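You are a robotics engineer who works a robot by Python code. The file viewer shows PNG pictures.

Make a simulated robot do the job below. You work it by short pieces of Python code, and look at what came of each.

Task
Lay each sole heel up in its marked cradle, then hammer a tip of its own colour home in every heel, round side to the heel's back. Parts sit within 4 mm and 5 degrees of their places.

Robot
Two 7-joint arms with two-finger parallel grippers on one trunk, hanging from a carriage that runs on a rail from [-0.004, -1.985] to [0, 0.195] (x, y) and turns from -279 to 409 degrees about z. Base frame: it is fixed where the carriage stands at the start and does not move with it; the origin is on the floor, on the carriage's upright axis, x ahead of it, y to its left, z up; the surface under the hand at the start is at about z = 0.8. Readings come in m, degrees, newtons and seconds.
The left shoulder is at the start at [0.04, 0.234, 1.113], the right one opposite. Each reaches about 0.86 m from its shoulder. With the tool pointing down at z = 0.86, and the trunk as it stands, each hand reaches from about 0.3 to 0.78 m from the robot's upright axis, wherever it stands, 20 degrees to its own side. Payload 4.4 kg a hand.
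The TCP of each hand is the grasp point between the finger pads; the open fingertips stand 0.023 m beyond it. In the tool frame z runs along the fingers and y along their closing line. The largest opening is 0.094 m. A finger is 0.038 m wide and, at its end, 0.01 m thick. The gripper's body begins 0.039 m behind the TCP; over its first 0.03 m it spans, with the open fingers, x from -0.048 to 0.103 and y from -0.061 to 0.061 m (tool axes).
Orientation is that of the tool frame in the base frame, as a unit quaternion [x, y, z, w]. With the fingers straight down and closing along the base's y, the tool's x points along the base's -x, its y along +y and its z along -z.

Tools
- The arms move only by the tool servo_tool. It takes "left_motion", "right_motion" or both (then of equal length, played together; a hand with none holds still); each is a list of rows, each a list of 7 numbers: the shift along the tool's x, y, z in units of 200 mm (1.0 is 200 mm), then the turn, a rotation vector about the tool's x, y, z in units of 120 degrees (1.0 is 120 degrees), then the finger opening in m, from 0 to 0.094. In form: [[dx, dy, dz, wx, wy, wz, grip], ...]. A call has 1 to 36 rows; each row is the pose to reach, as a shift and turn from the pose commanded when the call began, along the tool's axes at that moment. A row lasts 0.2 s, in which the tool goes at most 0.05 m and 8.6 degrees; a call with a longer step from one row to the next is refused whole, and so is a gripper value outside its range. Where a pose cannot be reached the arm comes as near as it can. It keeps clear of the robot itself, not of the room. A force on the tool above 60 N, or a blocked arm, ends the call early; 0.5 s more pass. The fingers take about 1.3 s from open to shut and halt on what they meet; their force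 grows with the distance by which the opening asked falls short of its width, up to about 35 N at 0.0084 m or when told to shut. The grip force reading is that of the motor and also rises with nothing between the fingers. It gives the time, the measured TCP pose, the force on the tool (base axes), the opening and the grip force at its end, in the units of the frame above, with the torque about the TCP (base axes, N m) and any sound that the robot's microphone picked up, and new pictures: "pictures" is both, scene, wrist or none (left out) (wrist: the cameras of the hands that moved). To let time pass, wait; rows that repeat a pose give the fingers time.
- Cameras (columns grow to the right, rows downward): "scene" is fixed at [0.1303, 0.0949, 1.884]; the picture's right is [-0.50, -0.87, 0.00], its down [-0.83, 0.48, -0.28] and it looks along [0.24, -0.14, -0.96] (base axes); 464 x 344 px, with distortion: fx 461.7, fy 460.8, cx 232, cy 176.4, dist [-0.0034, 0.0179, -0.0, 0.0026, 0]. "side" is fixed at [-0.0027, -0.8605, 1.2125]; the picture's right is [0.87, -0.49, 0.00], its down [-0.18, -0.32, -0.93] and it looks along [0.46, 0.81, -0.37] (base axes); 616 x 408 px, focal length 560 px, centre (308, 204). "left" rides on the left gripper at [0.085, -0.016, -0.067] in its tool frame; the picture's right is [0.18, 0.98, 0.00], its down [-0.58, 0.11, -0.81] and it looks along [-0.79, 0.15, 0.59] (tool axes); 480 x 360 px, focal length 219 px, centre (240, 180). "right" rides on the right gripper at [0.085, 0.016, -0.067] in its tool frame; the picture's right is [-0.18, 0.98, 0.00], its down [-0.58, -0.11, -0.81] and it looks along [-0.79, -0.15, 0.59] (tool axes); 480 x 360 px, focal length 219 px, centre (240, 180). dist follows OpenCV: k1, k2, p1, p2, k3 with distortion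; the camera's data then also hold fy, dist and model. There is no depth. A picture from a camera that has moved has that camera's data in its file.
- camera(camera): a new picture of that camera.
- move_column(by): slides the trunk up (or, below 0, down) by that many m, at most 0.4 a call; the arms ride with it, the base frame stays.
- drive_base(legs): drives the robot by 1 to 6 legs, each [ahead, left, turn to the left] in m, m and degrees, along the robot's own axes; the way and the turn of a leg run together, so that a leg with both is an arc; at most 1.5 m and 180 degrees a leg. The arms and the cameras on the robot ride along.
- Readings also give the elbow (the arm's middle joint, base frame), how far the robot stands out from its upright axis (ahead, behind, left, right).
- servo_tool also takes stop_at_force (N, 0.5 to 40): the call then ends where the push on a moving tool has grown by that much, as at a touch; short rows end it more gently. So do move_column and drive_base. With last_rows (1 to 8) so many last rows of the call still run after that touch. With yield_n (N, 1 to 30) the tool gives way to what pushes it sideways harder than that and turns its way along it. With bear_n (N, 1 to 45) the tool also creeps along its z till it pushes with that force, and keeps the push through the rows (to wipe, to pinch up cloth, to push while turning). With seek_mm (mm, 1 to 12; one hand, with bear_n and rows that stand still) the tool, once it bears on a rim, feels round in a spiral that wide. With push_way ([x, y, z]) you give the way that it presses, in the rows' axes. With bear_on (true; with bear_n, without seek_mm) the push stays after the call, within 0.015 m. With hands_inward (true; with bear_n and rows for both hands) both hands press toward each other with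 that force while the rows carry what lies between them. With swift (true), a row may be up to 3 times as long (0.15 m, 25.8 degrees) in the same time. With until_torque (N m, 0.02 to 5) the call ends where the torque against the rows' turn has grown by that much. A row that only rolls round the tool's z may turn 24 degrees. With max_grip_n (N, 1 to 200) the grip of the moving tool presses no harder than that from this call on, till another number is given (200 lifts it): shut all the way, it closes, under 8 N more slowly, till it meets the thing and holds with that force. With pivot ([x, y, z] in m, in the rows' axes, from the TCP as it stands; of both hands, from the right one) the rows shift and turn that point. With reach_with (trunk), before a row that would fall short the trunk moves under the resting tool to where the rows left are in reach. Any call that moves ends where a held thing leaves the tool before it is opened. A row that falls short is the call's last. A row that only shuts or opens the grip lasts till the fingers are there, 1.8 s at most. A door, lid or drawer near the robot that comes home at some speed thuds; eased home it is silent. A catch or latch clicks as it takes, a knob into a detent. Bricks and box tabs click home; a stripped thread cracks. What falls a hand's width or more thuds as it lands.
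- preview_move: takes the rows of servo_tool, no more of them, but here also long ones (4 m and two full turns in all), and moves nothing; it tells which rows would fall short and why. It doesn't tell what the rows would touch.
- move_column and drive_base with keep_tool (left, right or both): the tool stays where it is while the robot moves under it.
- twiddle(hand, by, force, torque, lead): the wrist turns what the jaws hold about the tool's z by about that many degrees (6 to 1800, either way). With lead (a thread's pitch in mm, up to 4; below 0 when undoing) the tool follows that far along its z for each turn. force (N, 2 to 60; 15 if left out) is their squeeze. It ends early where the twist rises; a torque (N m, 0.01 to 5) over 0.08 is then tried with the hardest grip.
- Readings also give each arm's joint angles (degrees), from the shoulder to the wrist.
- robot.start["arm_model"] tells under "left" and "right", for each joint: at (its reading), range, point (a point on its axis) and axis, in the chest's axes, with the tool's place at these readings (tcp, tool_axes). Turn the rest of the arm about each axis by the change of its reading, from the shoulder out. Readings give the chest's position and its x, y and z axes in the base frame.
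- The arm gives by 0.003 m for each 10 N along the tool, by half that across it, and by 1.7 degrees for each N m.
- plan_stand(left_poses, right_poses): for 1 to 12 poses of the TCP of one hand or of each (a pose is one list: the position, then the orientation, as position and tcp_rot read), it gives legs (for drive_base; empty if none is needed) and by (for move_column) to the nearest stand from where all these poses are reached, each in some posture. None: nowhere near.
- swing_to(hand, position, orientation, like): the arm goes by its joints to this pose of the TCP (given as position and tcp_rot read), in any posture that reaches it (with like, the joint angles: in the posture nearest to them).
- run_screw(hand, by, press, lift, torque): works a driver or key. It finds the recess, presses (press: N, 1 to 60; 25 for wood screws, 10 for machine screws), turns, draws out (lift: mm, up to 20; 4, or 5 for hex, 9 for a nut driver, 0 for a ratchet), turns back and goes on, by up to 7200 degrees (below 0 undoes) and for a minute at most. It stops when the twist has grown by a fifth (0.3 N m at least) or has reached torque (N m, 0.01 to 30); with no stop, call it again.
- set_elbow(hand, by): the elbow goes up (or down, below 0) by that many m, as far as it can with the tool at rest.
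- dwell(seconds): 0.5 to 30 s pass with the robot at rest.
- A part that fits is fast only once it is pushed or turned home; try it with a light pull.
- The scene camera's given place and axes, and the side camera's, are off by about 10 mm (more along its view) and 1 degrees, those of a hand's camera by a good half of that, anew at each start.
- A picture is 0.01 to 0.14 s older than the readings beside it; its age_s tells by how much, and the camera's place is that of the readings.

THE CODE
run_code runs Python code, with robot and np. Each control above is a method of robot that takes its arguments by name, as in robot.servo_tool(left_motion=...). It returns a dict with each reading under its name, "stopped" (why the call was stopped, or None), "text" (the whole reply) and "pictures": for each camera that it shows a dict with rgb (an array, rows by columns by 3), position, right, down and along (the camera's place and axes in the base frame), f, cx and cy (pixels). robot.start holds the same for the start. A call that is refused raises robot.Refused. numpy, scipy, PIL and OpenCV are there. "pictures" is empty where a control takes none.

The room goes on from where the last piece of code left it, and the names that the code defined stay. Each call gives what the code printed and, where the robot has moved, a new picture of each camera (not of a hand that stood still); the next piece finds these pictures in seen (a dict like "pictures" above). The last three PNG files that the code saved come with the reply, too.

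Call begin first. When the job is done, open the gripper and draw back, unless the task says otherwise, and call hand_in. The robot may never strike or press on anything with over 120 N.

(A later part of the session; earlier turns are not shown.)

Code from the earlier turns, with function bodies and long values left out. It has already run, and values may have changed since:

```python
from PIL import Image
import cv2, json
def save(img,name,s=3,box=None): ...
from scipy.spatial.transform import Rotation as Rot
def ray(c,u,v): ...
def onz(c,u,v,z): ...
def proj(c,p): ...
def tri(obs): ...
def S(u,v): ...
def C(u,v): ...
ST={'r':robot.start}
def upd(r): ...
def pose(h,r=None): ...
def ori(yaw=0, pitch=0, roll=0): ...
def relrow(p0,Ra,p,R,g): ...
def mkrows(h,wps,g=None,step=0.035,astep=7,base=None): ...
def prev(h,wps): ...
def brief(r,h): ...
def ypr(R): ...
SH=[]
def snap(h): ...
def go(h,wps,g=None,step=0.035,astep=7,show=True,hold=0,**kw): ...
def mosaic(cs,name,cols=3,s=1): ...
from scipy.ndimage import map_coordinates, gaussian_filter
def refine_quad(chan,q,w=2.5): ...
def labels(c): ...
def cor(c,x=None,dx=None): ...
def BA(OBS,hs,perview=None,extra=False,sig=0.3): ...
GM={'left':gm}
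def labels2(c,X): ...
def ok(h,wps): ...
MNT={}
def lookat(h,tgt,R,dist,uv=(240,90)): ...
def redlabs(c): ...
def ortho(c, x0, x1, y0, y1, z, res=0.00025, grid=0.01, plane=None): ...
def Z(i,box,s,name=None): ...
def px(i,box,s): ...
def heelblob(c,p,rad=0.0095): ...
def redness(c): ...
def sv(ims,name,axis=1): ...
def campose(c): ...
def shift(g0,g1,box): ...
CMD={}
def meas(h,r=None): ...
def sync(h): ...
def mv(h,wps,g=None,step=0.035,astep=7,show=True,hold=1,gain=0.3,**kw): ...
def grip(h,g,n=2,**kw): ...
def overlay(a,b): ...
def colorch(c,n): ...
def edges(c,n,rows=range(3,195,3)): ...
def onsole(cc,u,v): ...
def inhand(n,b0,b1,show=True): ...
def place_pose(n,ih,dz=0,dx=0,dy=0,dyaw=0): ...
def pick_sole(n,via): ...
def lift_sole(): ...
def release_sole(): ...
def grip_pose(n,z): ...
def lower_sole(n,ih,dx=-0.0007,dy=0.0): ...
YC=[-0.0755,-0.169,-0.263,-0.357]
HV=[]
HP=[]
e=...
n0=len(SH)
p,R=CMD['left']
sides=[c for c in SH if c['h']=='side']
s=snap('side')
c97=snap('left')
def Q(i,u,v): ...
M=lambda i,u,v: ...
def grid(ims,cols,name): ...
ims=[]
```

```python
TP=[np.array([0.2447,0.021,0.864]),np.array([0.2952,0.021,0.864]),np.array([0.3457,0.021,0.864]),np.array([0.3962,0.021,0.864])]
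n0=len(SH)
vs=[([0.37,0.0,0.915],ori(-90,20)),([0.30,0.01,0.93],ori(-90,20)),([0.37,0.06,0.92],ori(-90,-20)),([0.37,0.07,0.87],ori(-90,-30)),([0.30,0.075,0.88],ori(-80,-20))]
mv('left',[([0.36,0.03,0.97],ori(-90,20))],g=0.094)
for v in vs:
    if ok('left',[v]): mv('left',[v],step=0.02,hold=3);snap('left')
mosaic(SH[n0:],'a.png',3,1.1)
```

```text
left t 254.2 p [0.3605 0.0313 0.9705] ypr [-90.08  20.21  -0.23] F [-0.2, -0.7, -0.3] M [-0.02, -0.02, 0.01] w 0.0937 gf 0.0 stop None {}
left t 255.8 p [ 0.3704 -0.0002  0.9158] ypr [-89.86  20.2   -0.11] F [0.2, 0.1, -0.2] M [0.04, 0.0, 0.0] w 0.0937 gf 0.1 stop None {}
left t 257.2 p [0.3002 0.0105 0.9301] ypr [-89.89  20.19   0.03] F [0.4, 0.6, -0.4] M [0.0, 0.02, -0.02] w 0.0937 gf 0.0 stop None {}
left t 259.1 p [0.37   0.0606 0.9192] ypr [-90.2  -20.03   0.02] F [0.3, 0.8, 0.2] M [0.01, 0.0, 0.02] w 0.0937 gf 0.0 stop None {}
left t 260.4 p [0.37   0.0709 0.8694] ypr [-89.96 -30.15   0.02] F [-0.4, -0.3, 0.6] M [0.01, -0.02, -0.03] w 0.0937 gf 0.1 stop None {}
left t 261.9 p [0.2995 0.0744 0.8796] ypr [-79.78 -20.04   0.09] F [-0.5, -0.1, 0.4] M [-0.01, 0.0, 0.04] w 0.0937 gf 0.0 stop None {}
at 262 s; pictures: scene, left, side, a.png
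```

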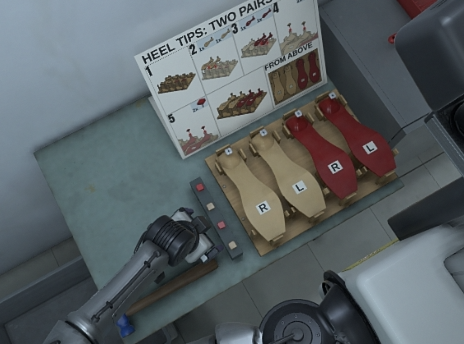

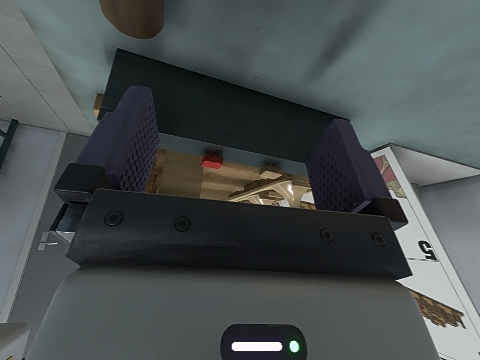

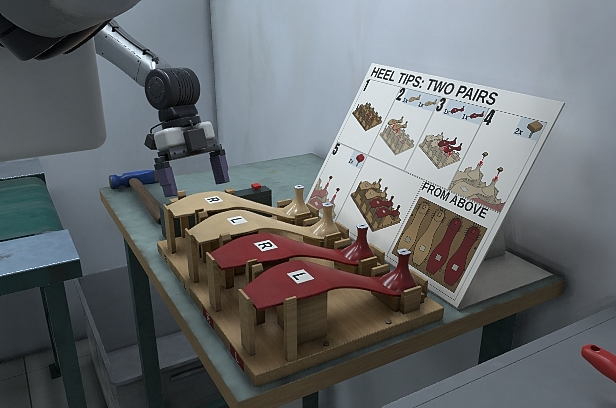

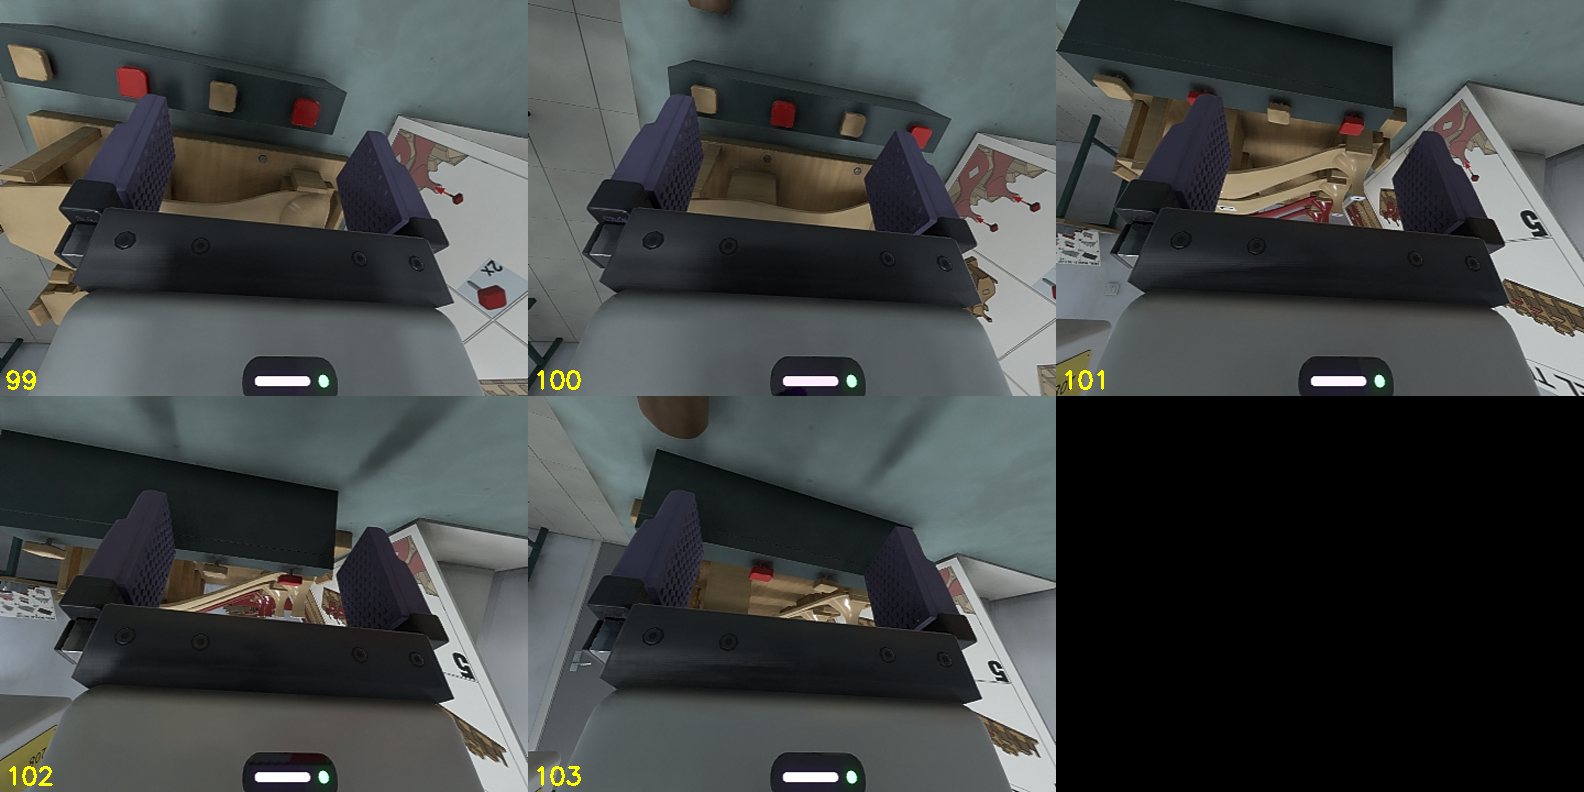

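```python
mv('left',[([0.33,0.08,0.97],ori(-70,0))],g=0.04)
ims=[]
for i in(99,100):
    for t in TP: ims.append(ortho(SH[i],t[0]-0.018,t[0]+0.018,0.003,0.039,0.864,res=0.0001,grid=0.005))
grid(ims,4,'a.png')
grid([Z(102,(170,135,300,185),10)[::-1,::-1],Z(101,(170,75,300,125),10)[::-1,::-1]],1,'b.png')
Z(99,(410,225,480,295),10,'c.png');
```

```text
left t 263.4 p [0.3301 0.0793 0.9702] ypr [-70.08   0.03  -0.03] F [-0.7, 0.9, -0.3] M [0.02, -0.02, 0.03] w 0.0736 gf 0.1 stop None {}
at 264 s; pictures: scene, left, side, a.png, b.png, c.png
```

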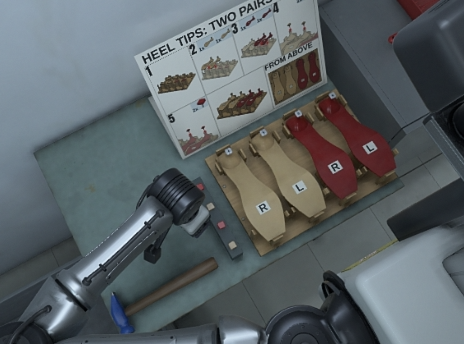

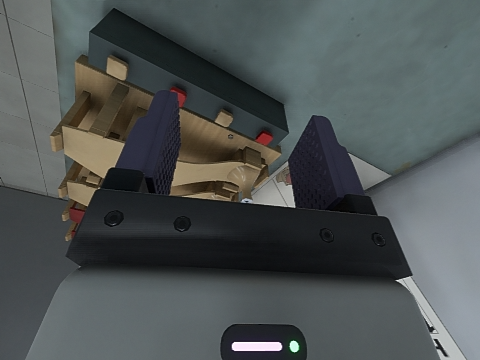

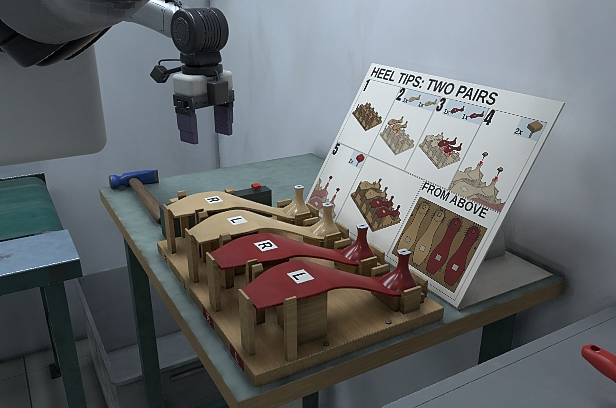

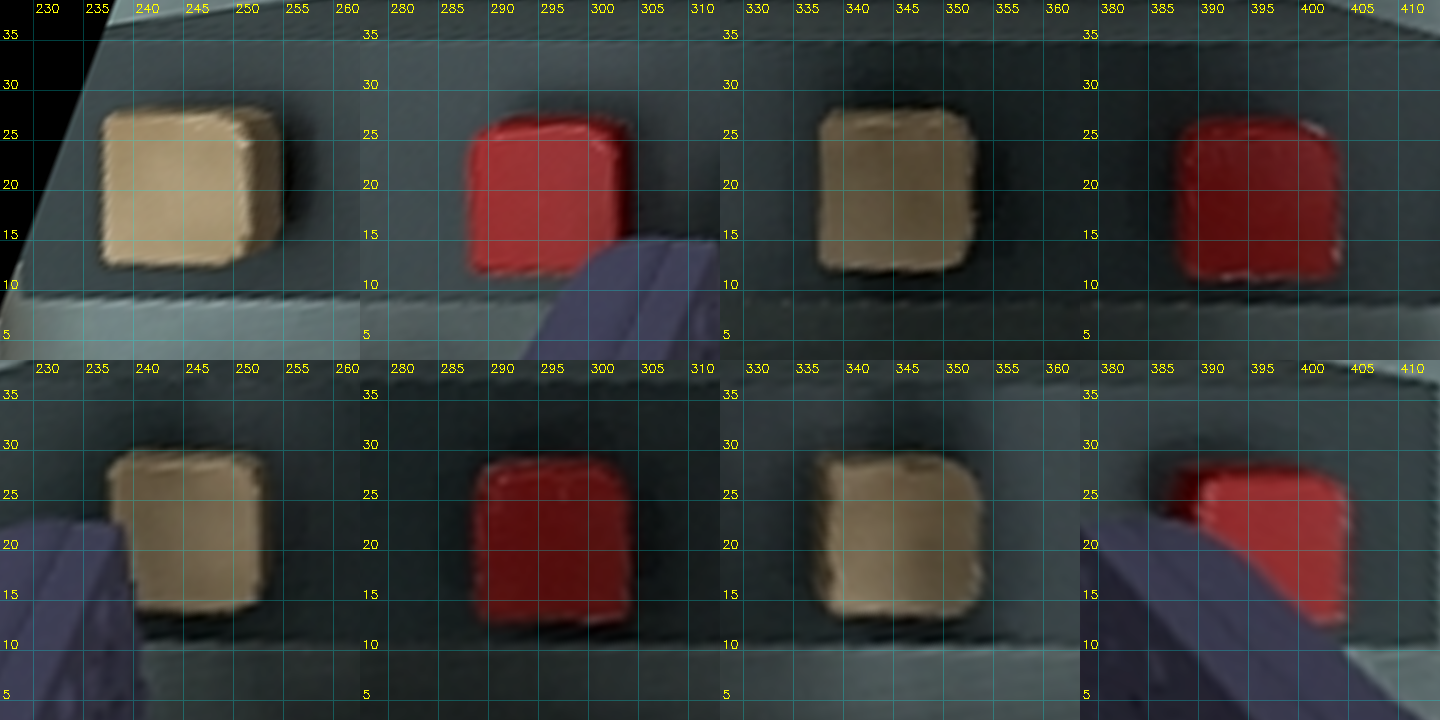

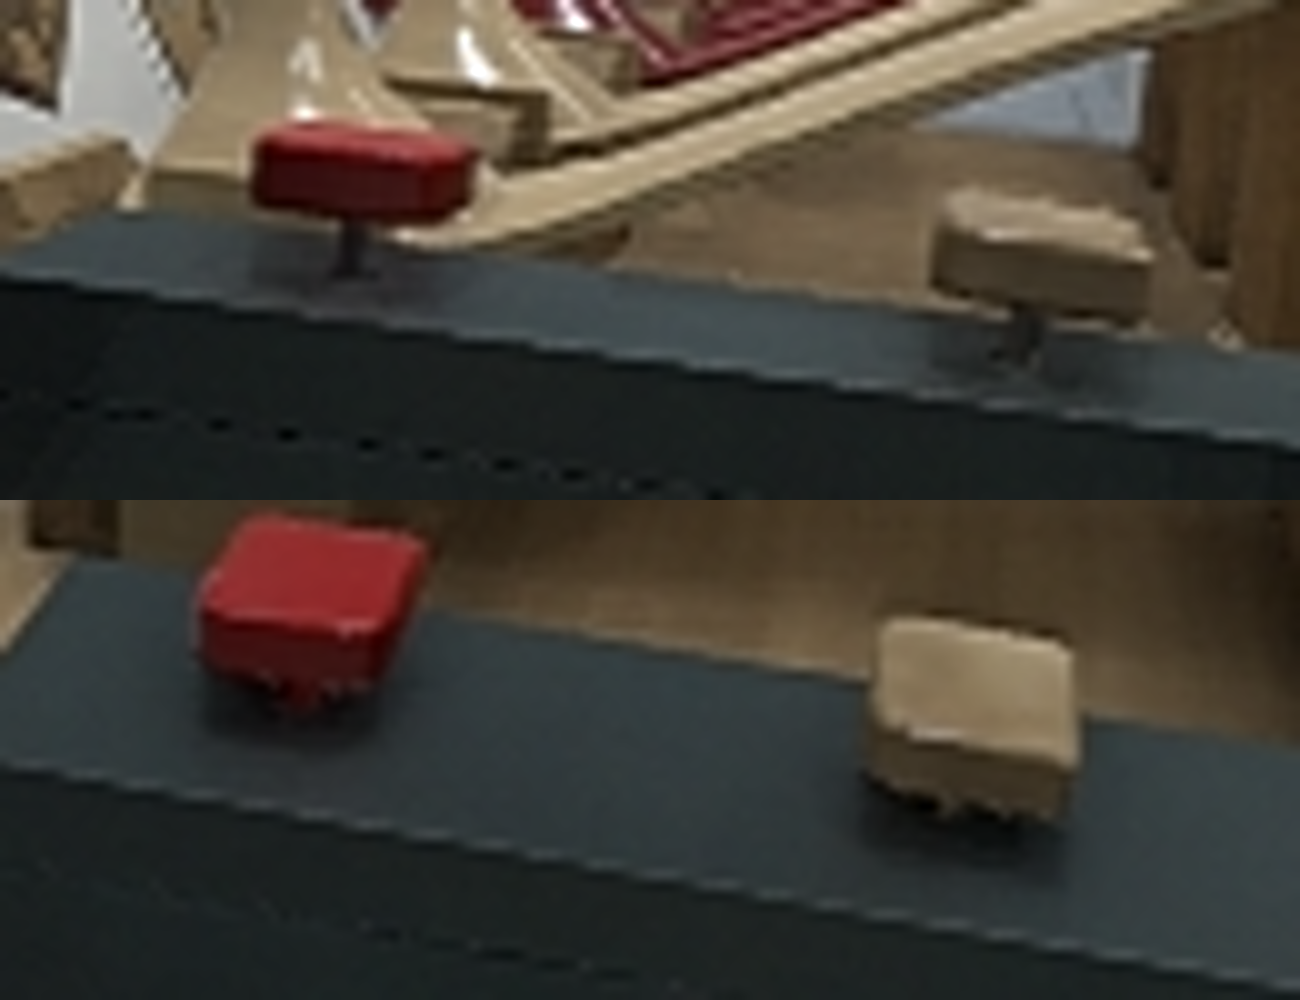

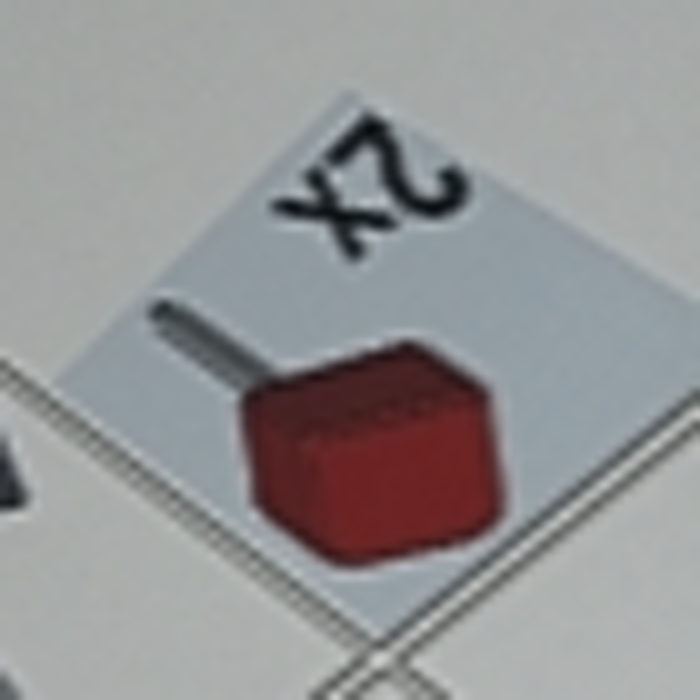

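```python
n0=len(SH)
vs=[([0.28,0.27,0.95],ori(0,30)),([0.28,0.17,0.95],ori(0,30)),([0.26,0.26,0.92],ori(90,10)),([0.27,0.22,0.93],ori(-90,20)),([0.31,0.2,0.90],ori(-170,-10)),([0.31,0.28,0.90],ori(-170,-10))]
mv('left',[([0.30,0.2,0.98],ori(0,10))],g=0.094)
for v in vs:
    if ok('left',[v]): r=mv('left',[v],step=0.025,hold=3,astep=8);snap('left');print(r['left_elbow'])
mosaic(SH[n0:],'a.png',3,1.1)
```

```text
left t 267.1 p [0.2996 0.2004 0.9789] ypr [ 0.04  9.9  -0.41] F [0.1, -0.2, 0.2] M [0.0, -0.03, 0.01] w 0.0939 gf 0.0 stop None {}
left t 268.6 p [0.28   0.2704 0.9501] ypr [ 0.17 29.84  0.01] F [-0.4, -0.4, -0.6] M [-0.01, -0.01, -0.04] w 0.0939 gf 0.2 stop None {}
[0.0874, 0.4071, 1.2075]
left t 270.3 p [0.2793 0.1693 0.9505] ypr [ 0.19 29.79  0.11] F [0.0, 0.5, -0.7] M [0.0, -0.01, 0.01] w 0.0939 gf 0.1 stop None {}
[0.1478, 0.3921, 1.2012]
left t 273.4 p [0.2598 0.2591 0.9202] ypr [89.91  9.98  0.09] F [0.1, 0.0, 0.3] M [0.03, -0.02, -0.03] w 0.0939 gf 0.0 stop None {}
[-0.002, 0.4071, 1.2324]
left t 278.7 p [0.2699 0.2205 0.9301] ypr [-90.16  20.27  -0.07] F [-0.8, 0.0, -0.5] M [-0.02, 0.02, 0.01] w 0.0939 gf 0.1 stop None {}
[0.0894, 0.4044, 1.2071]
left t 281.6 p [0.3113 0.1991 0.8995] ypr [-170.2    -9.89    0.1 ] F [0.0, -0.7, 0.5] M [0.01, 0.0, 0.0] w 0.0939 gf 0.1 stop None {}
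[0.113, 0.399, 1.1969]
left t 283.1 p [0.3105 0.28   0.9004] ypr [-170.06   -9.99    0.05] F [-0.3, -0.4, -0.8] M [-0.03, 0.02, -0.02] w 0.0939 gf 0.0 stop None {}
[0.0731, 0.4086, 1.2103]
at 283 s; pictures: scene, left, side, a.png
```

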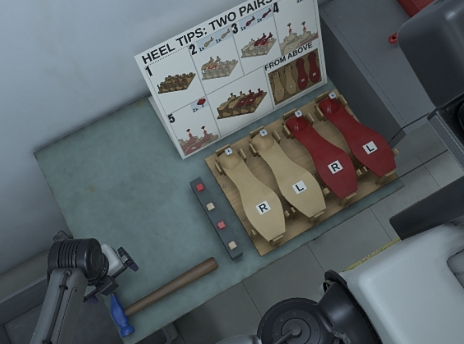

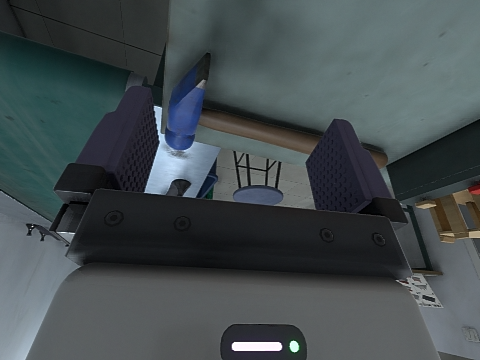

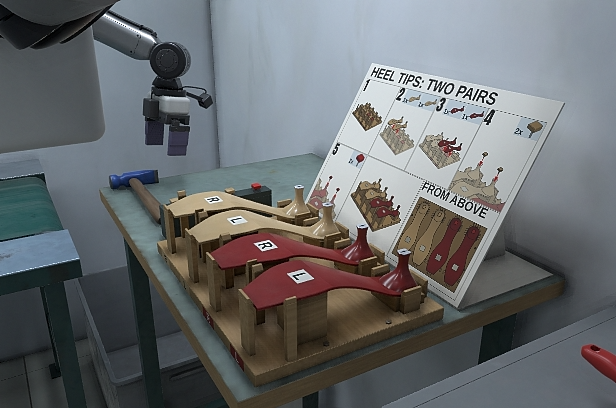

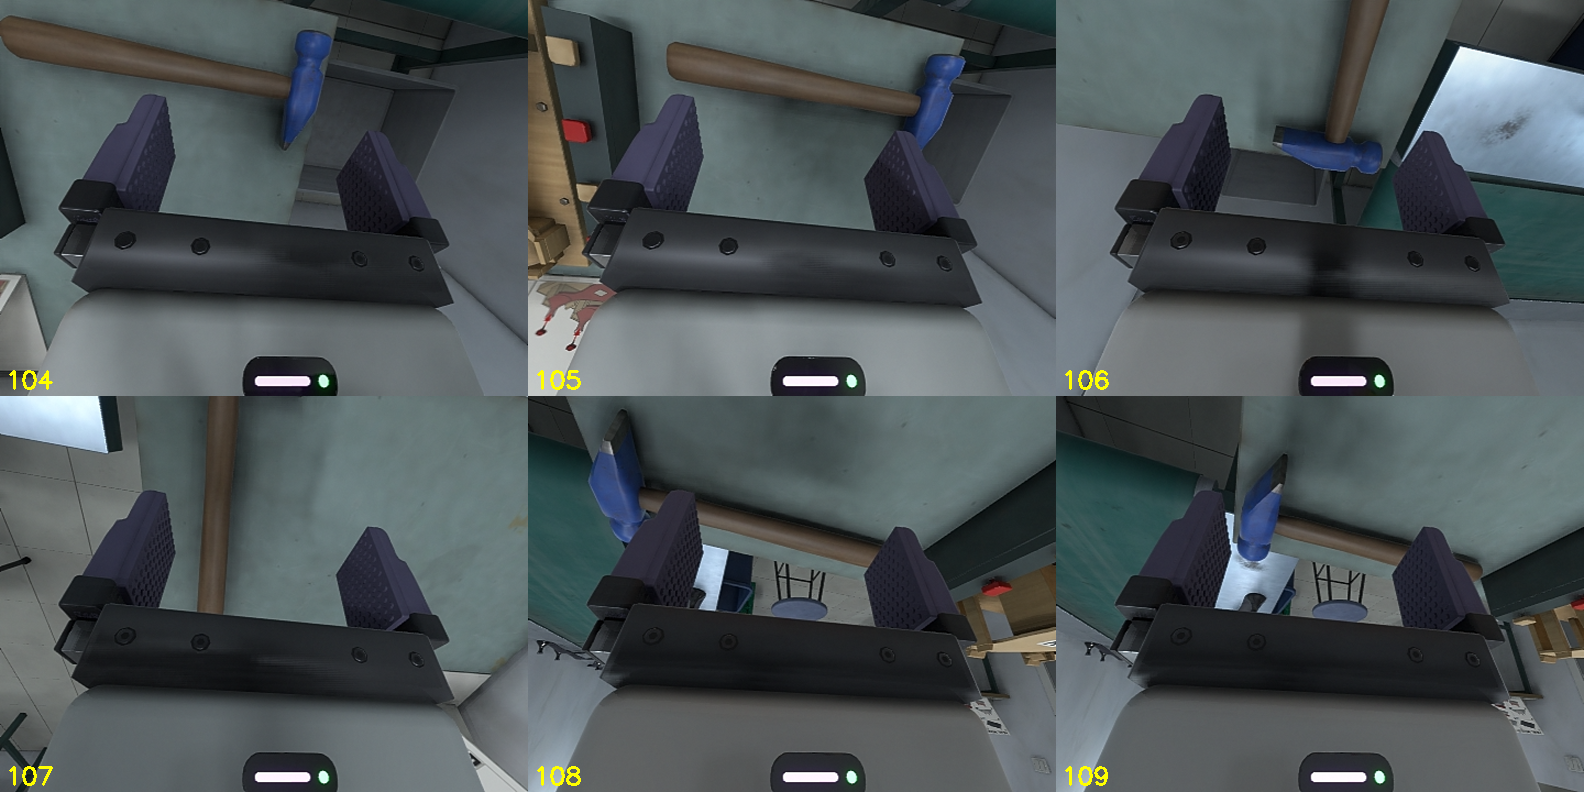

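```python
mv('left',[([0.33,0.22,0.98],ori(-120,0))],g=0.04)
sv([ortho(SH[i],0.18,0.31,0.06,0.34,0.811,res=0.00028) for i in(104,105,106)],'a.png')
grid([Z(108,(40,0,340,170),5)],1,'b.png')
# handle width seen from different directions
def hwidth(i,y):
    c=SH[i];cc=cor(c);im=c['rgb'].astype(float);ch=gaussian_filter((im[...,0]-im[...,1])/(im.sum(2)+20),0.5)
    ctr=np.array([0.237,y,0.81]);d=ctr-cc['position'];d[1]=0;d/=np.linalg.norm(d);n=np.array([-d[2],0,d[0]])
    s=np.arange(-0.03,0.03,0.0001);uv=proj(cc,ctr+s[:,None]*n)
    v=map_coordinates(ch,[uv[:,1],uv[:,0]],order=1,cval=np.nan);g=map_coordinates(GM['left'],[uv[:,1],uv[:,0]],order=0,cval=1);v[g>0]=np.nan
    m=v>0.02
    if not m.any(): return None
    a=np.argmax(m);b=len(m)-1-np.argmax(m[::-1])
    if a<5 or b>len(m)-6 or not np.isfinite(v[a-4]+v[b+4]): return None
    return round(np.degrees(np.arctan2(d[0],-d[2]))),round((s[b]-s[a])*1000,1),round((s[a]+s[b])*500,1)
for y in np.arange(0.09,0.30,0.02):
    print(round(y,2),[(i,)+hwidth(i,y) for i in(104,105,107,108,109) if hwidth(i,y)])
```

```text
left t 285.4 p [0.3314 0.2195 0.9794] ypr [-119.8     0.05   -0.08] F [-0.7, -0.3, 0.3] M [0.03, 0.02, 0.0] w 0.051 gf 0.1 stop None {}
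0.09 [(104, -2, np.float64(28.4), np.float64(0.1)), (105, -2, np.float64(28.5), np.float64(-0.5)), (108, -48, np.float64(23.3), np.float64(-1.5))]
0.11 [(104, -2, np.float64(27.9), np.float64(0.1)), (105, -2, np.float64(28.0), np.float64(-0.4)), (107, -5, np.float64(27.4), np.float64(-1.4)), (108, -48, np.float64(23.9), np.float64(-1.4))]
0.13 [(104, -2, np.float64(27.0), np.float64(0.3)), (105, -2, np.float64(26.8), np.float64(-0.4)), (107, -5, np.float64(26.1), np.float64(-1.5)), (108, -48, np.float64(22.3), np.float64(-1.9))]
0.15 [(104, -2, np.float64(26.3), np.float64(0.2)), (105, -2, np.float64(26.1), np.float64(-0.4)), (107, -5, np.float64(25.3), np.float64(-1.4)), (108, -48, np.float64(21.9), np.float64(-1.6))]
0.17 [(104, -2, np.float64(25.1), np.float64(0.2)), (105, -2, np.float64(25.0), np.float64(-0.4)), (107, -5, np.float64(24.4), np.float64(-1.2)), (108, -48, np.float64(21.3), np.float64(-1.9)), (109, -48, np.float64(20.5), np.float64(-2.1))]
0.19 [(104, -2, np.float64(23.7), np.float64(0.3)), (105, -2, np.float64(23.7), np.float64(-0.2)), (107, -5, np.float64(22.9), np.float64(-1.3)), (108, -48, np.float64(20.5), np.float64(-2.1)), (109, -48, np.float64(19.4), np.float64(-2.4))]
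0.21 [(104, -2, np.float64(22.1), np.float64(0.4)), (105, -2, np.float64(22.2), np.float64(-0.1)), (107, -5, np.float64(21.7), np.float64(-1.2)), (108, -48, np.float64(19.0), np.float64(-2.3)), (109, -48, np.float64(18.6), np.float64(-2.5))]
0.23 [(104, -2, np.float64(20.9), np.float64(0.5)), (105, -2, np.float64(20.5), np.float64(-0.3)), (107, -5, np.float64(20.6), np.float64(-1.1)), (108, -48, np.float64(17.8), np.float64(-2.2)), (109, -48, np.float64(17.4), np.float64(-2.6))]
0.25 [(104, -2, np.float64(20.6), np.float64(0.6)), (105, -2, np.float64(20.7), np.float64(-0.1)), (107, -5, np.float64(20.6), np.float64(-1.0)), (108, -48, np.float64(17.6), np.float64(-2.6)), (109, -48, np.float64(17.3), np.float64(-2.9))]
0.27 [(104, -2, np.float64(20.7), np.float64(0.5)), (105, -2, np.float64(20.8), np.float64(-0.1)), (107, -5, np.float64(21.1), np.float64(-1.0)), (109, -48, np.float64(16.9), np.float64(-3.4))]
0.29 [(104, -2, np.float64(19.9), np.float64(0.7)), (105, -2, np.float64(20.5), np.float64(0.0)), (108, -48, np.float64(16.8), np.float64(-3.4)), (109, -48, np.float64(15.7), np.float64(-3.4))]
at 286 s; pictures: scene, left, side, a.png, b.png
```

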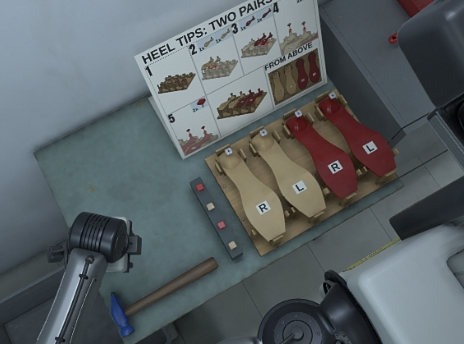

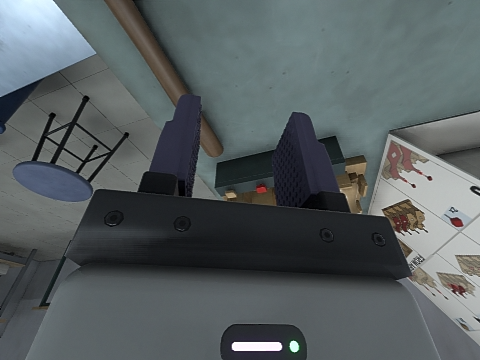

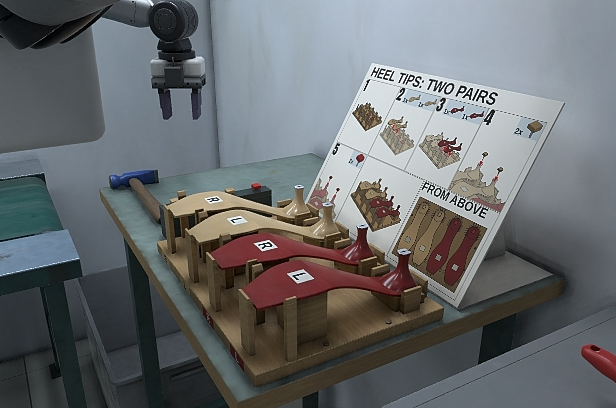

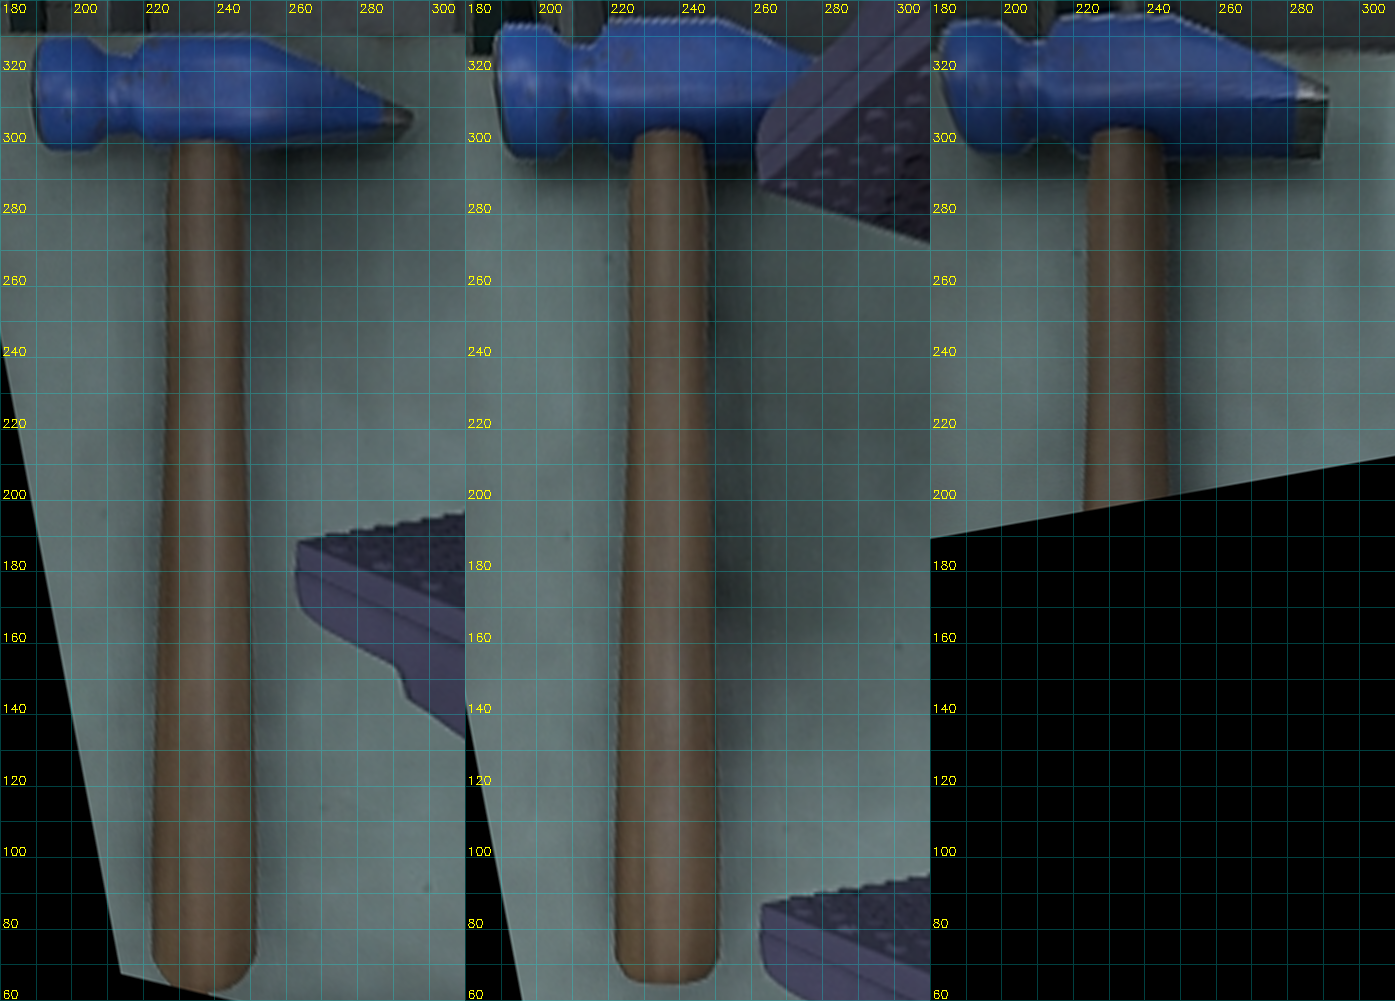

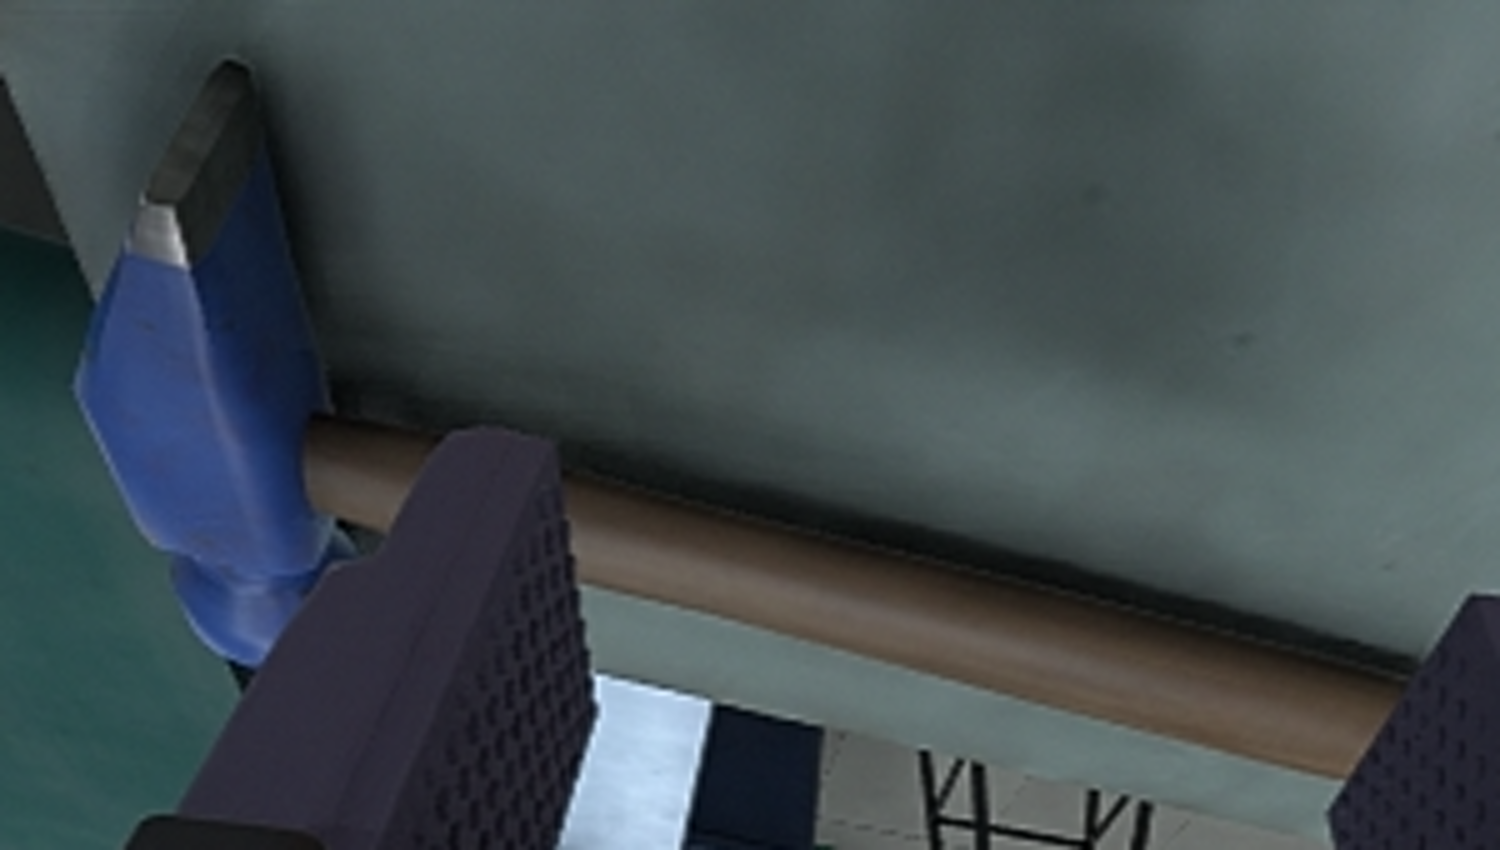

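```python
def toolcam(h):
    mp,mR=MNT[h];M=mR.as_matrix()
    return cor(dict(h=h,position=mp,right=M[:,0],down=M[:,1],along=M[:,2],f=218.8,cx=240.,cy=180.))
mv('left',[([0.42,0.18,0.95],ori(0,0))],g=0.03)
grip('left',0.0,max_grip_n=15)
c=snap('left');tc=toolcam('left');print(tc['position'])
def draw(c,box,s,pts=(),lines=(),cam=None):
    im=Z(c,box,s).copy();cam=cam or cor(c)
    f=lambda p:tuple(np.round((proj(cam,np.array(p,float))-box[:2]+0.5)*s-0.5).astype(int).tolist())
    for p in pts: cv2.drawMarker(im,f(p),(0,255,0),cv2.MARKER_CROSS,14,1)
    for L in lines:
        for a,b in zip(L[:-1],L[1:]): cv2.line(im,f(a),f(b),(255,255,0),1,cv2.LINE_AA)
    return im
im=draw(c,np.array([180,80,320,220]),7,pts=[(0.019,0,0.023),(0.019,0.01,0.023),(0.019,-0.01,0.023),(0,0,0)],lines=[[(0.019,0,0.023),(0.019,0,-0.03)]],cam=tc)
Image.fromarray(im).save('a.png')
grip('left',0.0145)
c=snap('left')
im=draw(c,np.array([180,80,320,220]),7,lines=[[(0.019,s,-0.03),(0.019,s,0.023),(-0.019,s,0.023),(-0.019,s,-0.03)] for s in(-ST['r']['left_grip_width']/2,ST['r']['left_grip_width']/2)],cam=tc)
Image.fromarray(im).save('b.png')
```

```text
left t 289.9 p [0.4187 0.1804 0.9491] ypr [0.15 0.13 0.17] F [-0.4, 0.5, 0.0] M [0.01, 0.01, 0.0] w 0.0304 gf 0.0 stop None {}
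left t 292.1 p [0.4192 0.1794 0.949 ] ypr [ 0.11 -0.    0.11] F [0.0, 0.3, 0.0] M [0.02, 0.04, 0.0] w 0.0 gf 16.4 stop None
[ 0.0839 -0.0152 -0.074 ]
left t 293.1 p [0.4192 0.1794 0.949 ] ypr [ 0.11 -0.    0.11] F [-0.4, 0.3, -0.2] M [-0.02, -0.01, 0.03] w 0.0142 gf 0.1 stop None
at 293 s; pictures: scene, left, side, a.png, b.png
```

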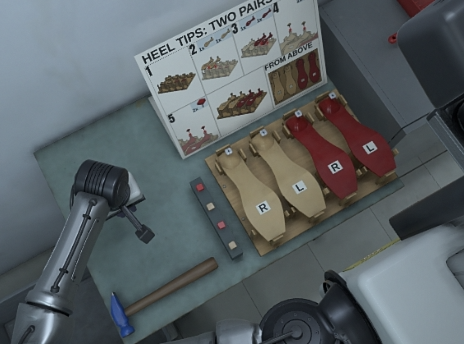

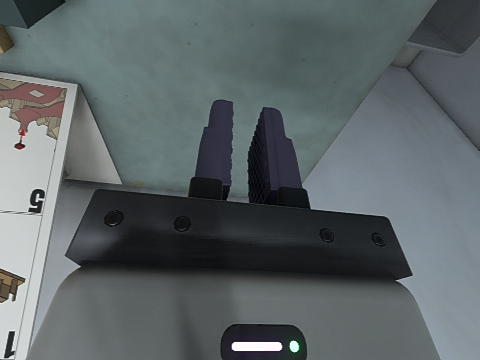

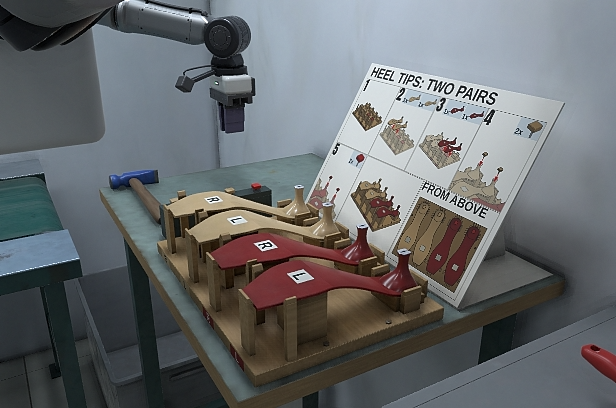

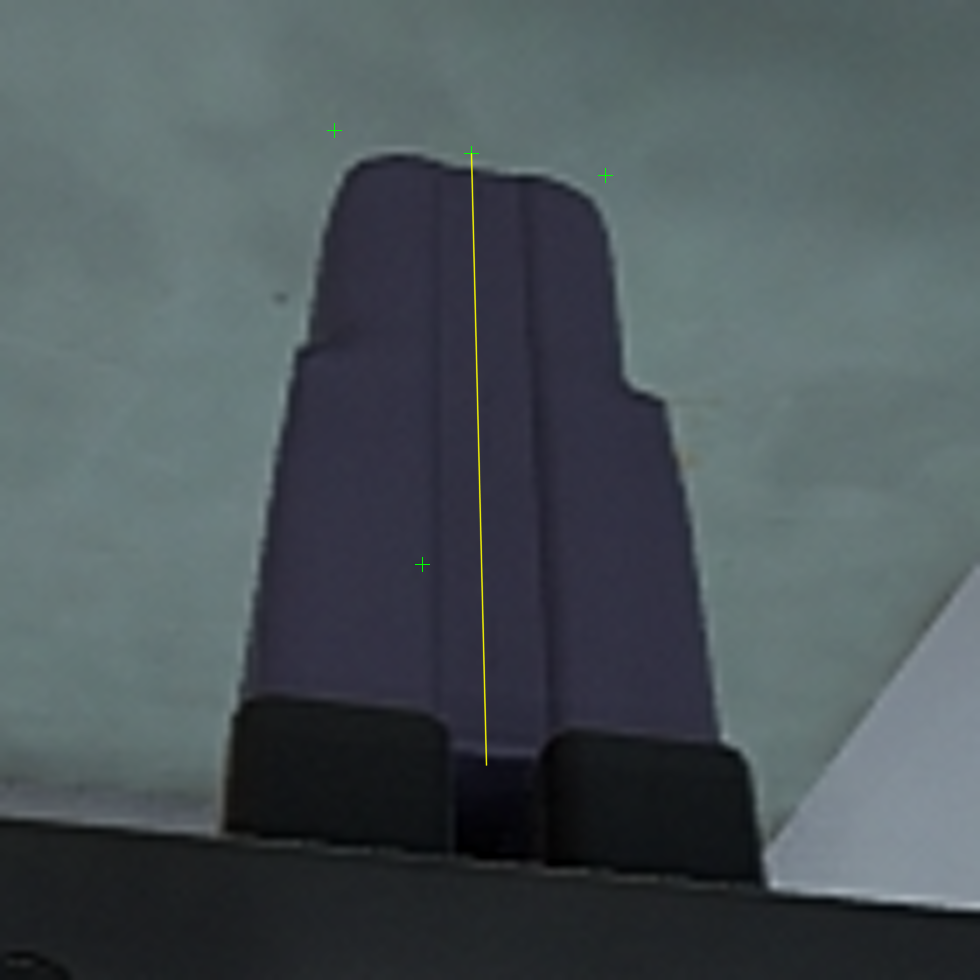

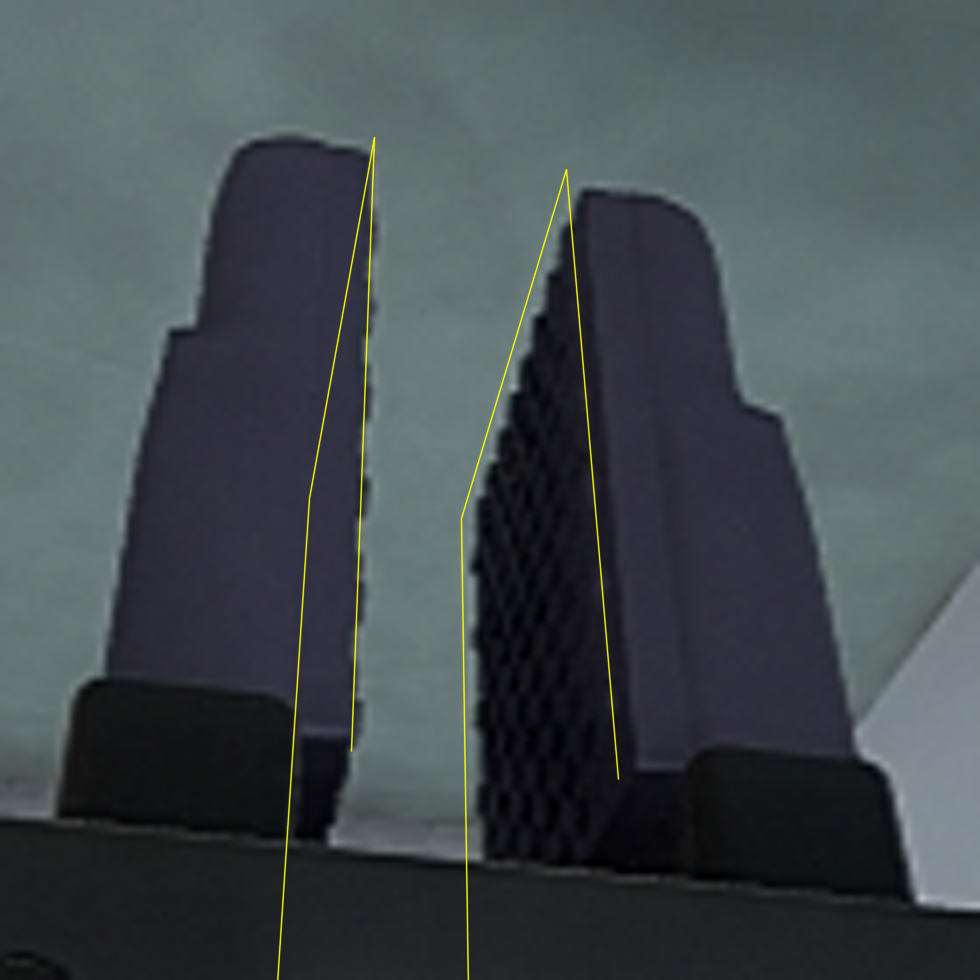

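```python
def tipoutline(ctr,yaw,z0=0):
    o=np.array([(-7,-7.2),(4.2,-7.2),(6.5,-5),(7.2,0),(6.5,5),(4.2,7.2),(-7,7.2),(-7,-7.2)])/1000
    return Rot.from_euler('z',yaw,degrees=True).apply(np.c_[o,np.zeros(len(o))+z0])+ctr
t=TP[2].copy();t[1]=0.0208
w=[([t[0],0.06,0.95],ori(0)),([t[0],t[1]-0.0005,0.93],ori(0)),([t[0],t[1]-0.0005,0.897],ori(0))]
if ok('left',w): mv('left',w,g=0.03,step=0.02,hold=3)
c=snap('left')
Image.fromarray(draw(c,np.array([190,70,310,170]),9,pts=[t],lines=[tipoutline(t,0)])).save('a.png')
Image.fromarray(ortho(c,t[0]-0.02,t[0]+0.02,0.001,0.041,0.864,res=0.00006,grid=0.005)).save('b.png')
```

```text
left t 296.4 p [0.3449 0.0198 0.8968] ypr [0.11 0.19 0.12] F [0.5, -0.2, 0.5] M [0.02, 0.01, -0.02] w 0.0302 gf 0.0 stop None {}
at 296 s; pictures: scene, left, side, a.png, b.png
```

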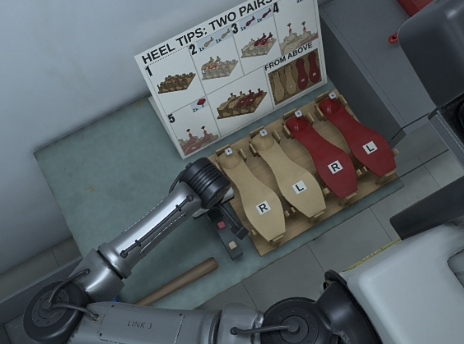

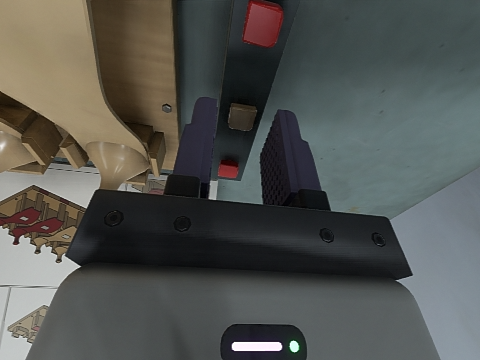

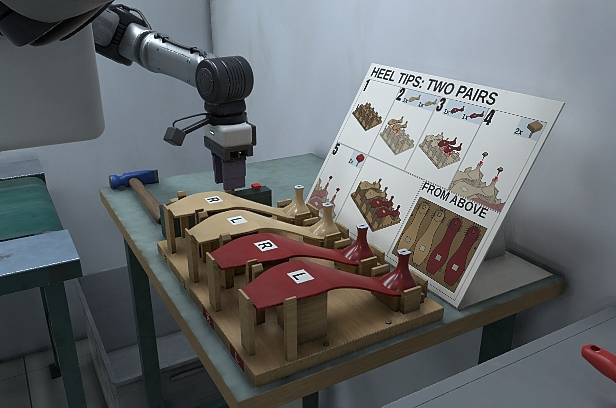

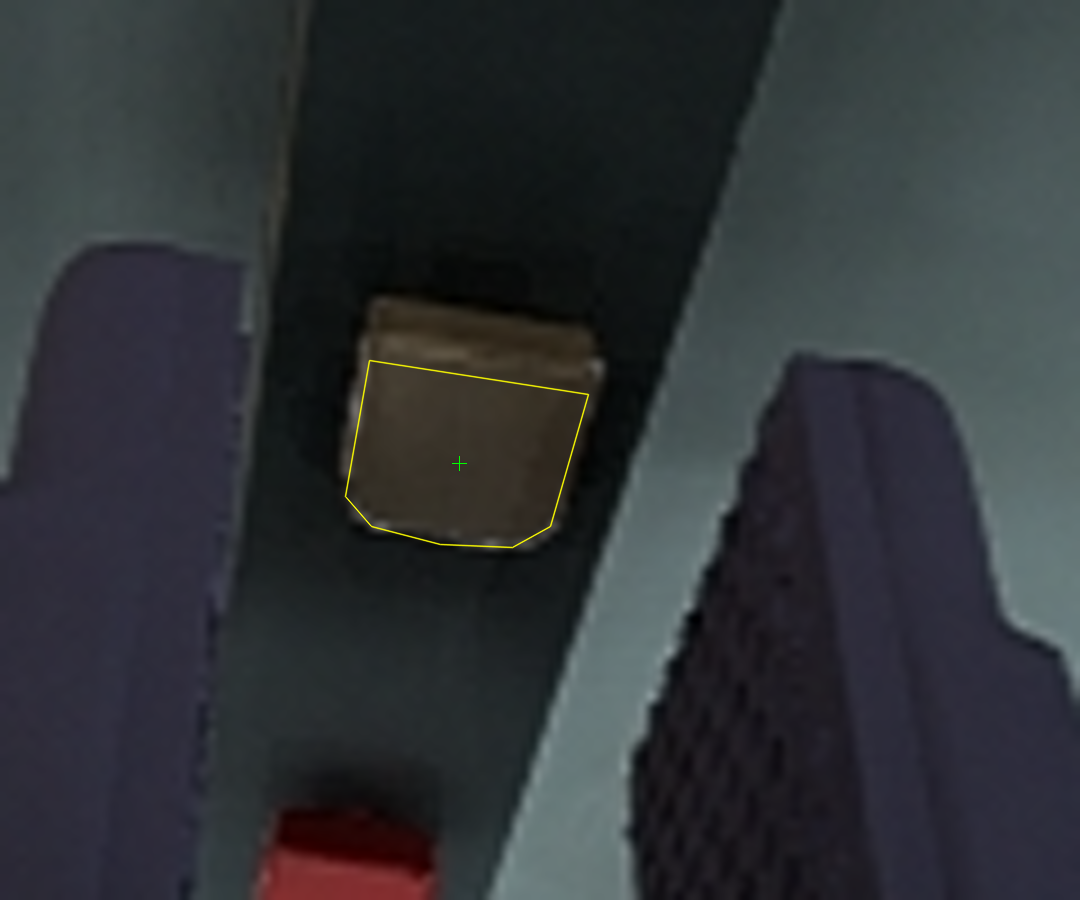

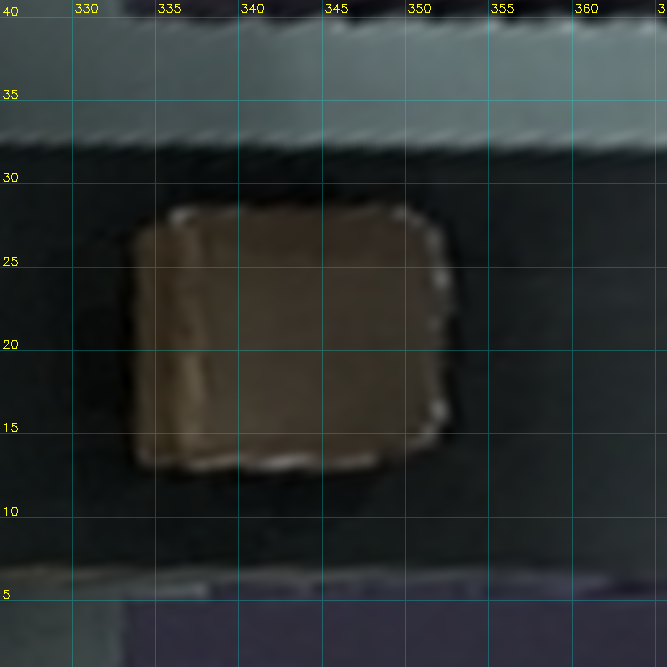

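```python
def tipmask(c,colr,seed):
    box=np.array([int(seed[0])-30,int(seed[1])-30,int(seed[0])+30,int(seed[1])+30]);im=Z(c,box,6).astype(float)
    ch=gaussian_filter(im[...,0]-im[...,2],2);v=np.median(ch[160:200,160:200])
    n,lab=cv2.connectedComponents((ch>0.45*v).astype(np.uint8));m=(lab==lab[180,180]).astype(np.uint8)
    k=max(cv2.findContours(m,cv2.RETR_EXTERNAL,cv2.CHAIN_APPROX_NONE)[0],key=len)[:,0]
    return (k+0.5)/6-0.5+box[:2]
def tip_in_tool(c,ztool):
    tc=toolcam(c['h']);k=tipmask(c,None,proj(tc,np.array([0,0,ztool])))
    W=np.array([onz(tc,*x,ztool) for x in k]);xf=W[:,0].min();m=(W[:,0]>xf+0.004)&(W[:,0]<xf+0.013)
    ym=np.median(W[m,1]);ym=(W[m,1].max()+W[m,1].min())/2
    a=W[m&(W[:,1]>ym)];b=W[m&(W[:,1]<ym)]
    return dict(xfar=xf,y=(np.median(a[:,1])+np.median(b[:,1]))/2,w=np.median(a[:,1])-np.median(b[:,1]),ang=np.degrees((np.polyfit(a[:,0],a[:,1],1)[0]+np.polyfit(b[:,0],b[:,1],1)[0])/2))
print(tip_in_tool(c,0.8968-0.864))
p,R=CMD['left']
r=mv('left',[([0.3450,p[1]+0.0002,0.880],R)],g=0.024,step=0.002,stop_at_force=3,hold=2)
c=snap('left');zt=campose(c)[0][2]-0.864;print(zt,tip_in_tool(c,zt))
Image.fromarray(draw(c,np.array([190,80,310,180]),9,lines=[tipoutline([0,0.0007,zt],180)],cam=toolcam('left'))).save('a.png')
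```

```text
{'xfar': np.float64(-0.007996059322083318), 'y': np.float64(0.0006104895478527442), 'w': np.float64(0.015503162119905968), 'ang': np.float64(-0.5854787543214365)}
left t 298.8 p [0.3443 0.0202 0.8792] ypr [0.15 0.12 0.1 ] F [0.0, 0.6, -0.4] M [-0.01, -0.03, 0.0] w 0.0235 gf 0.0 stop None {}
0.015081961491345997 {'xfar': np.float64(-0.008577054090903174), 'y': np.float64(0.0011184279990704969), 'w': np.float64(0.014365981309156544), 'ang': np.float64(-0.35856286369345564)}
at 299 s; pictures: scene, left, side, a.png
```

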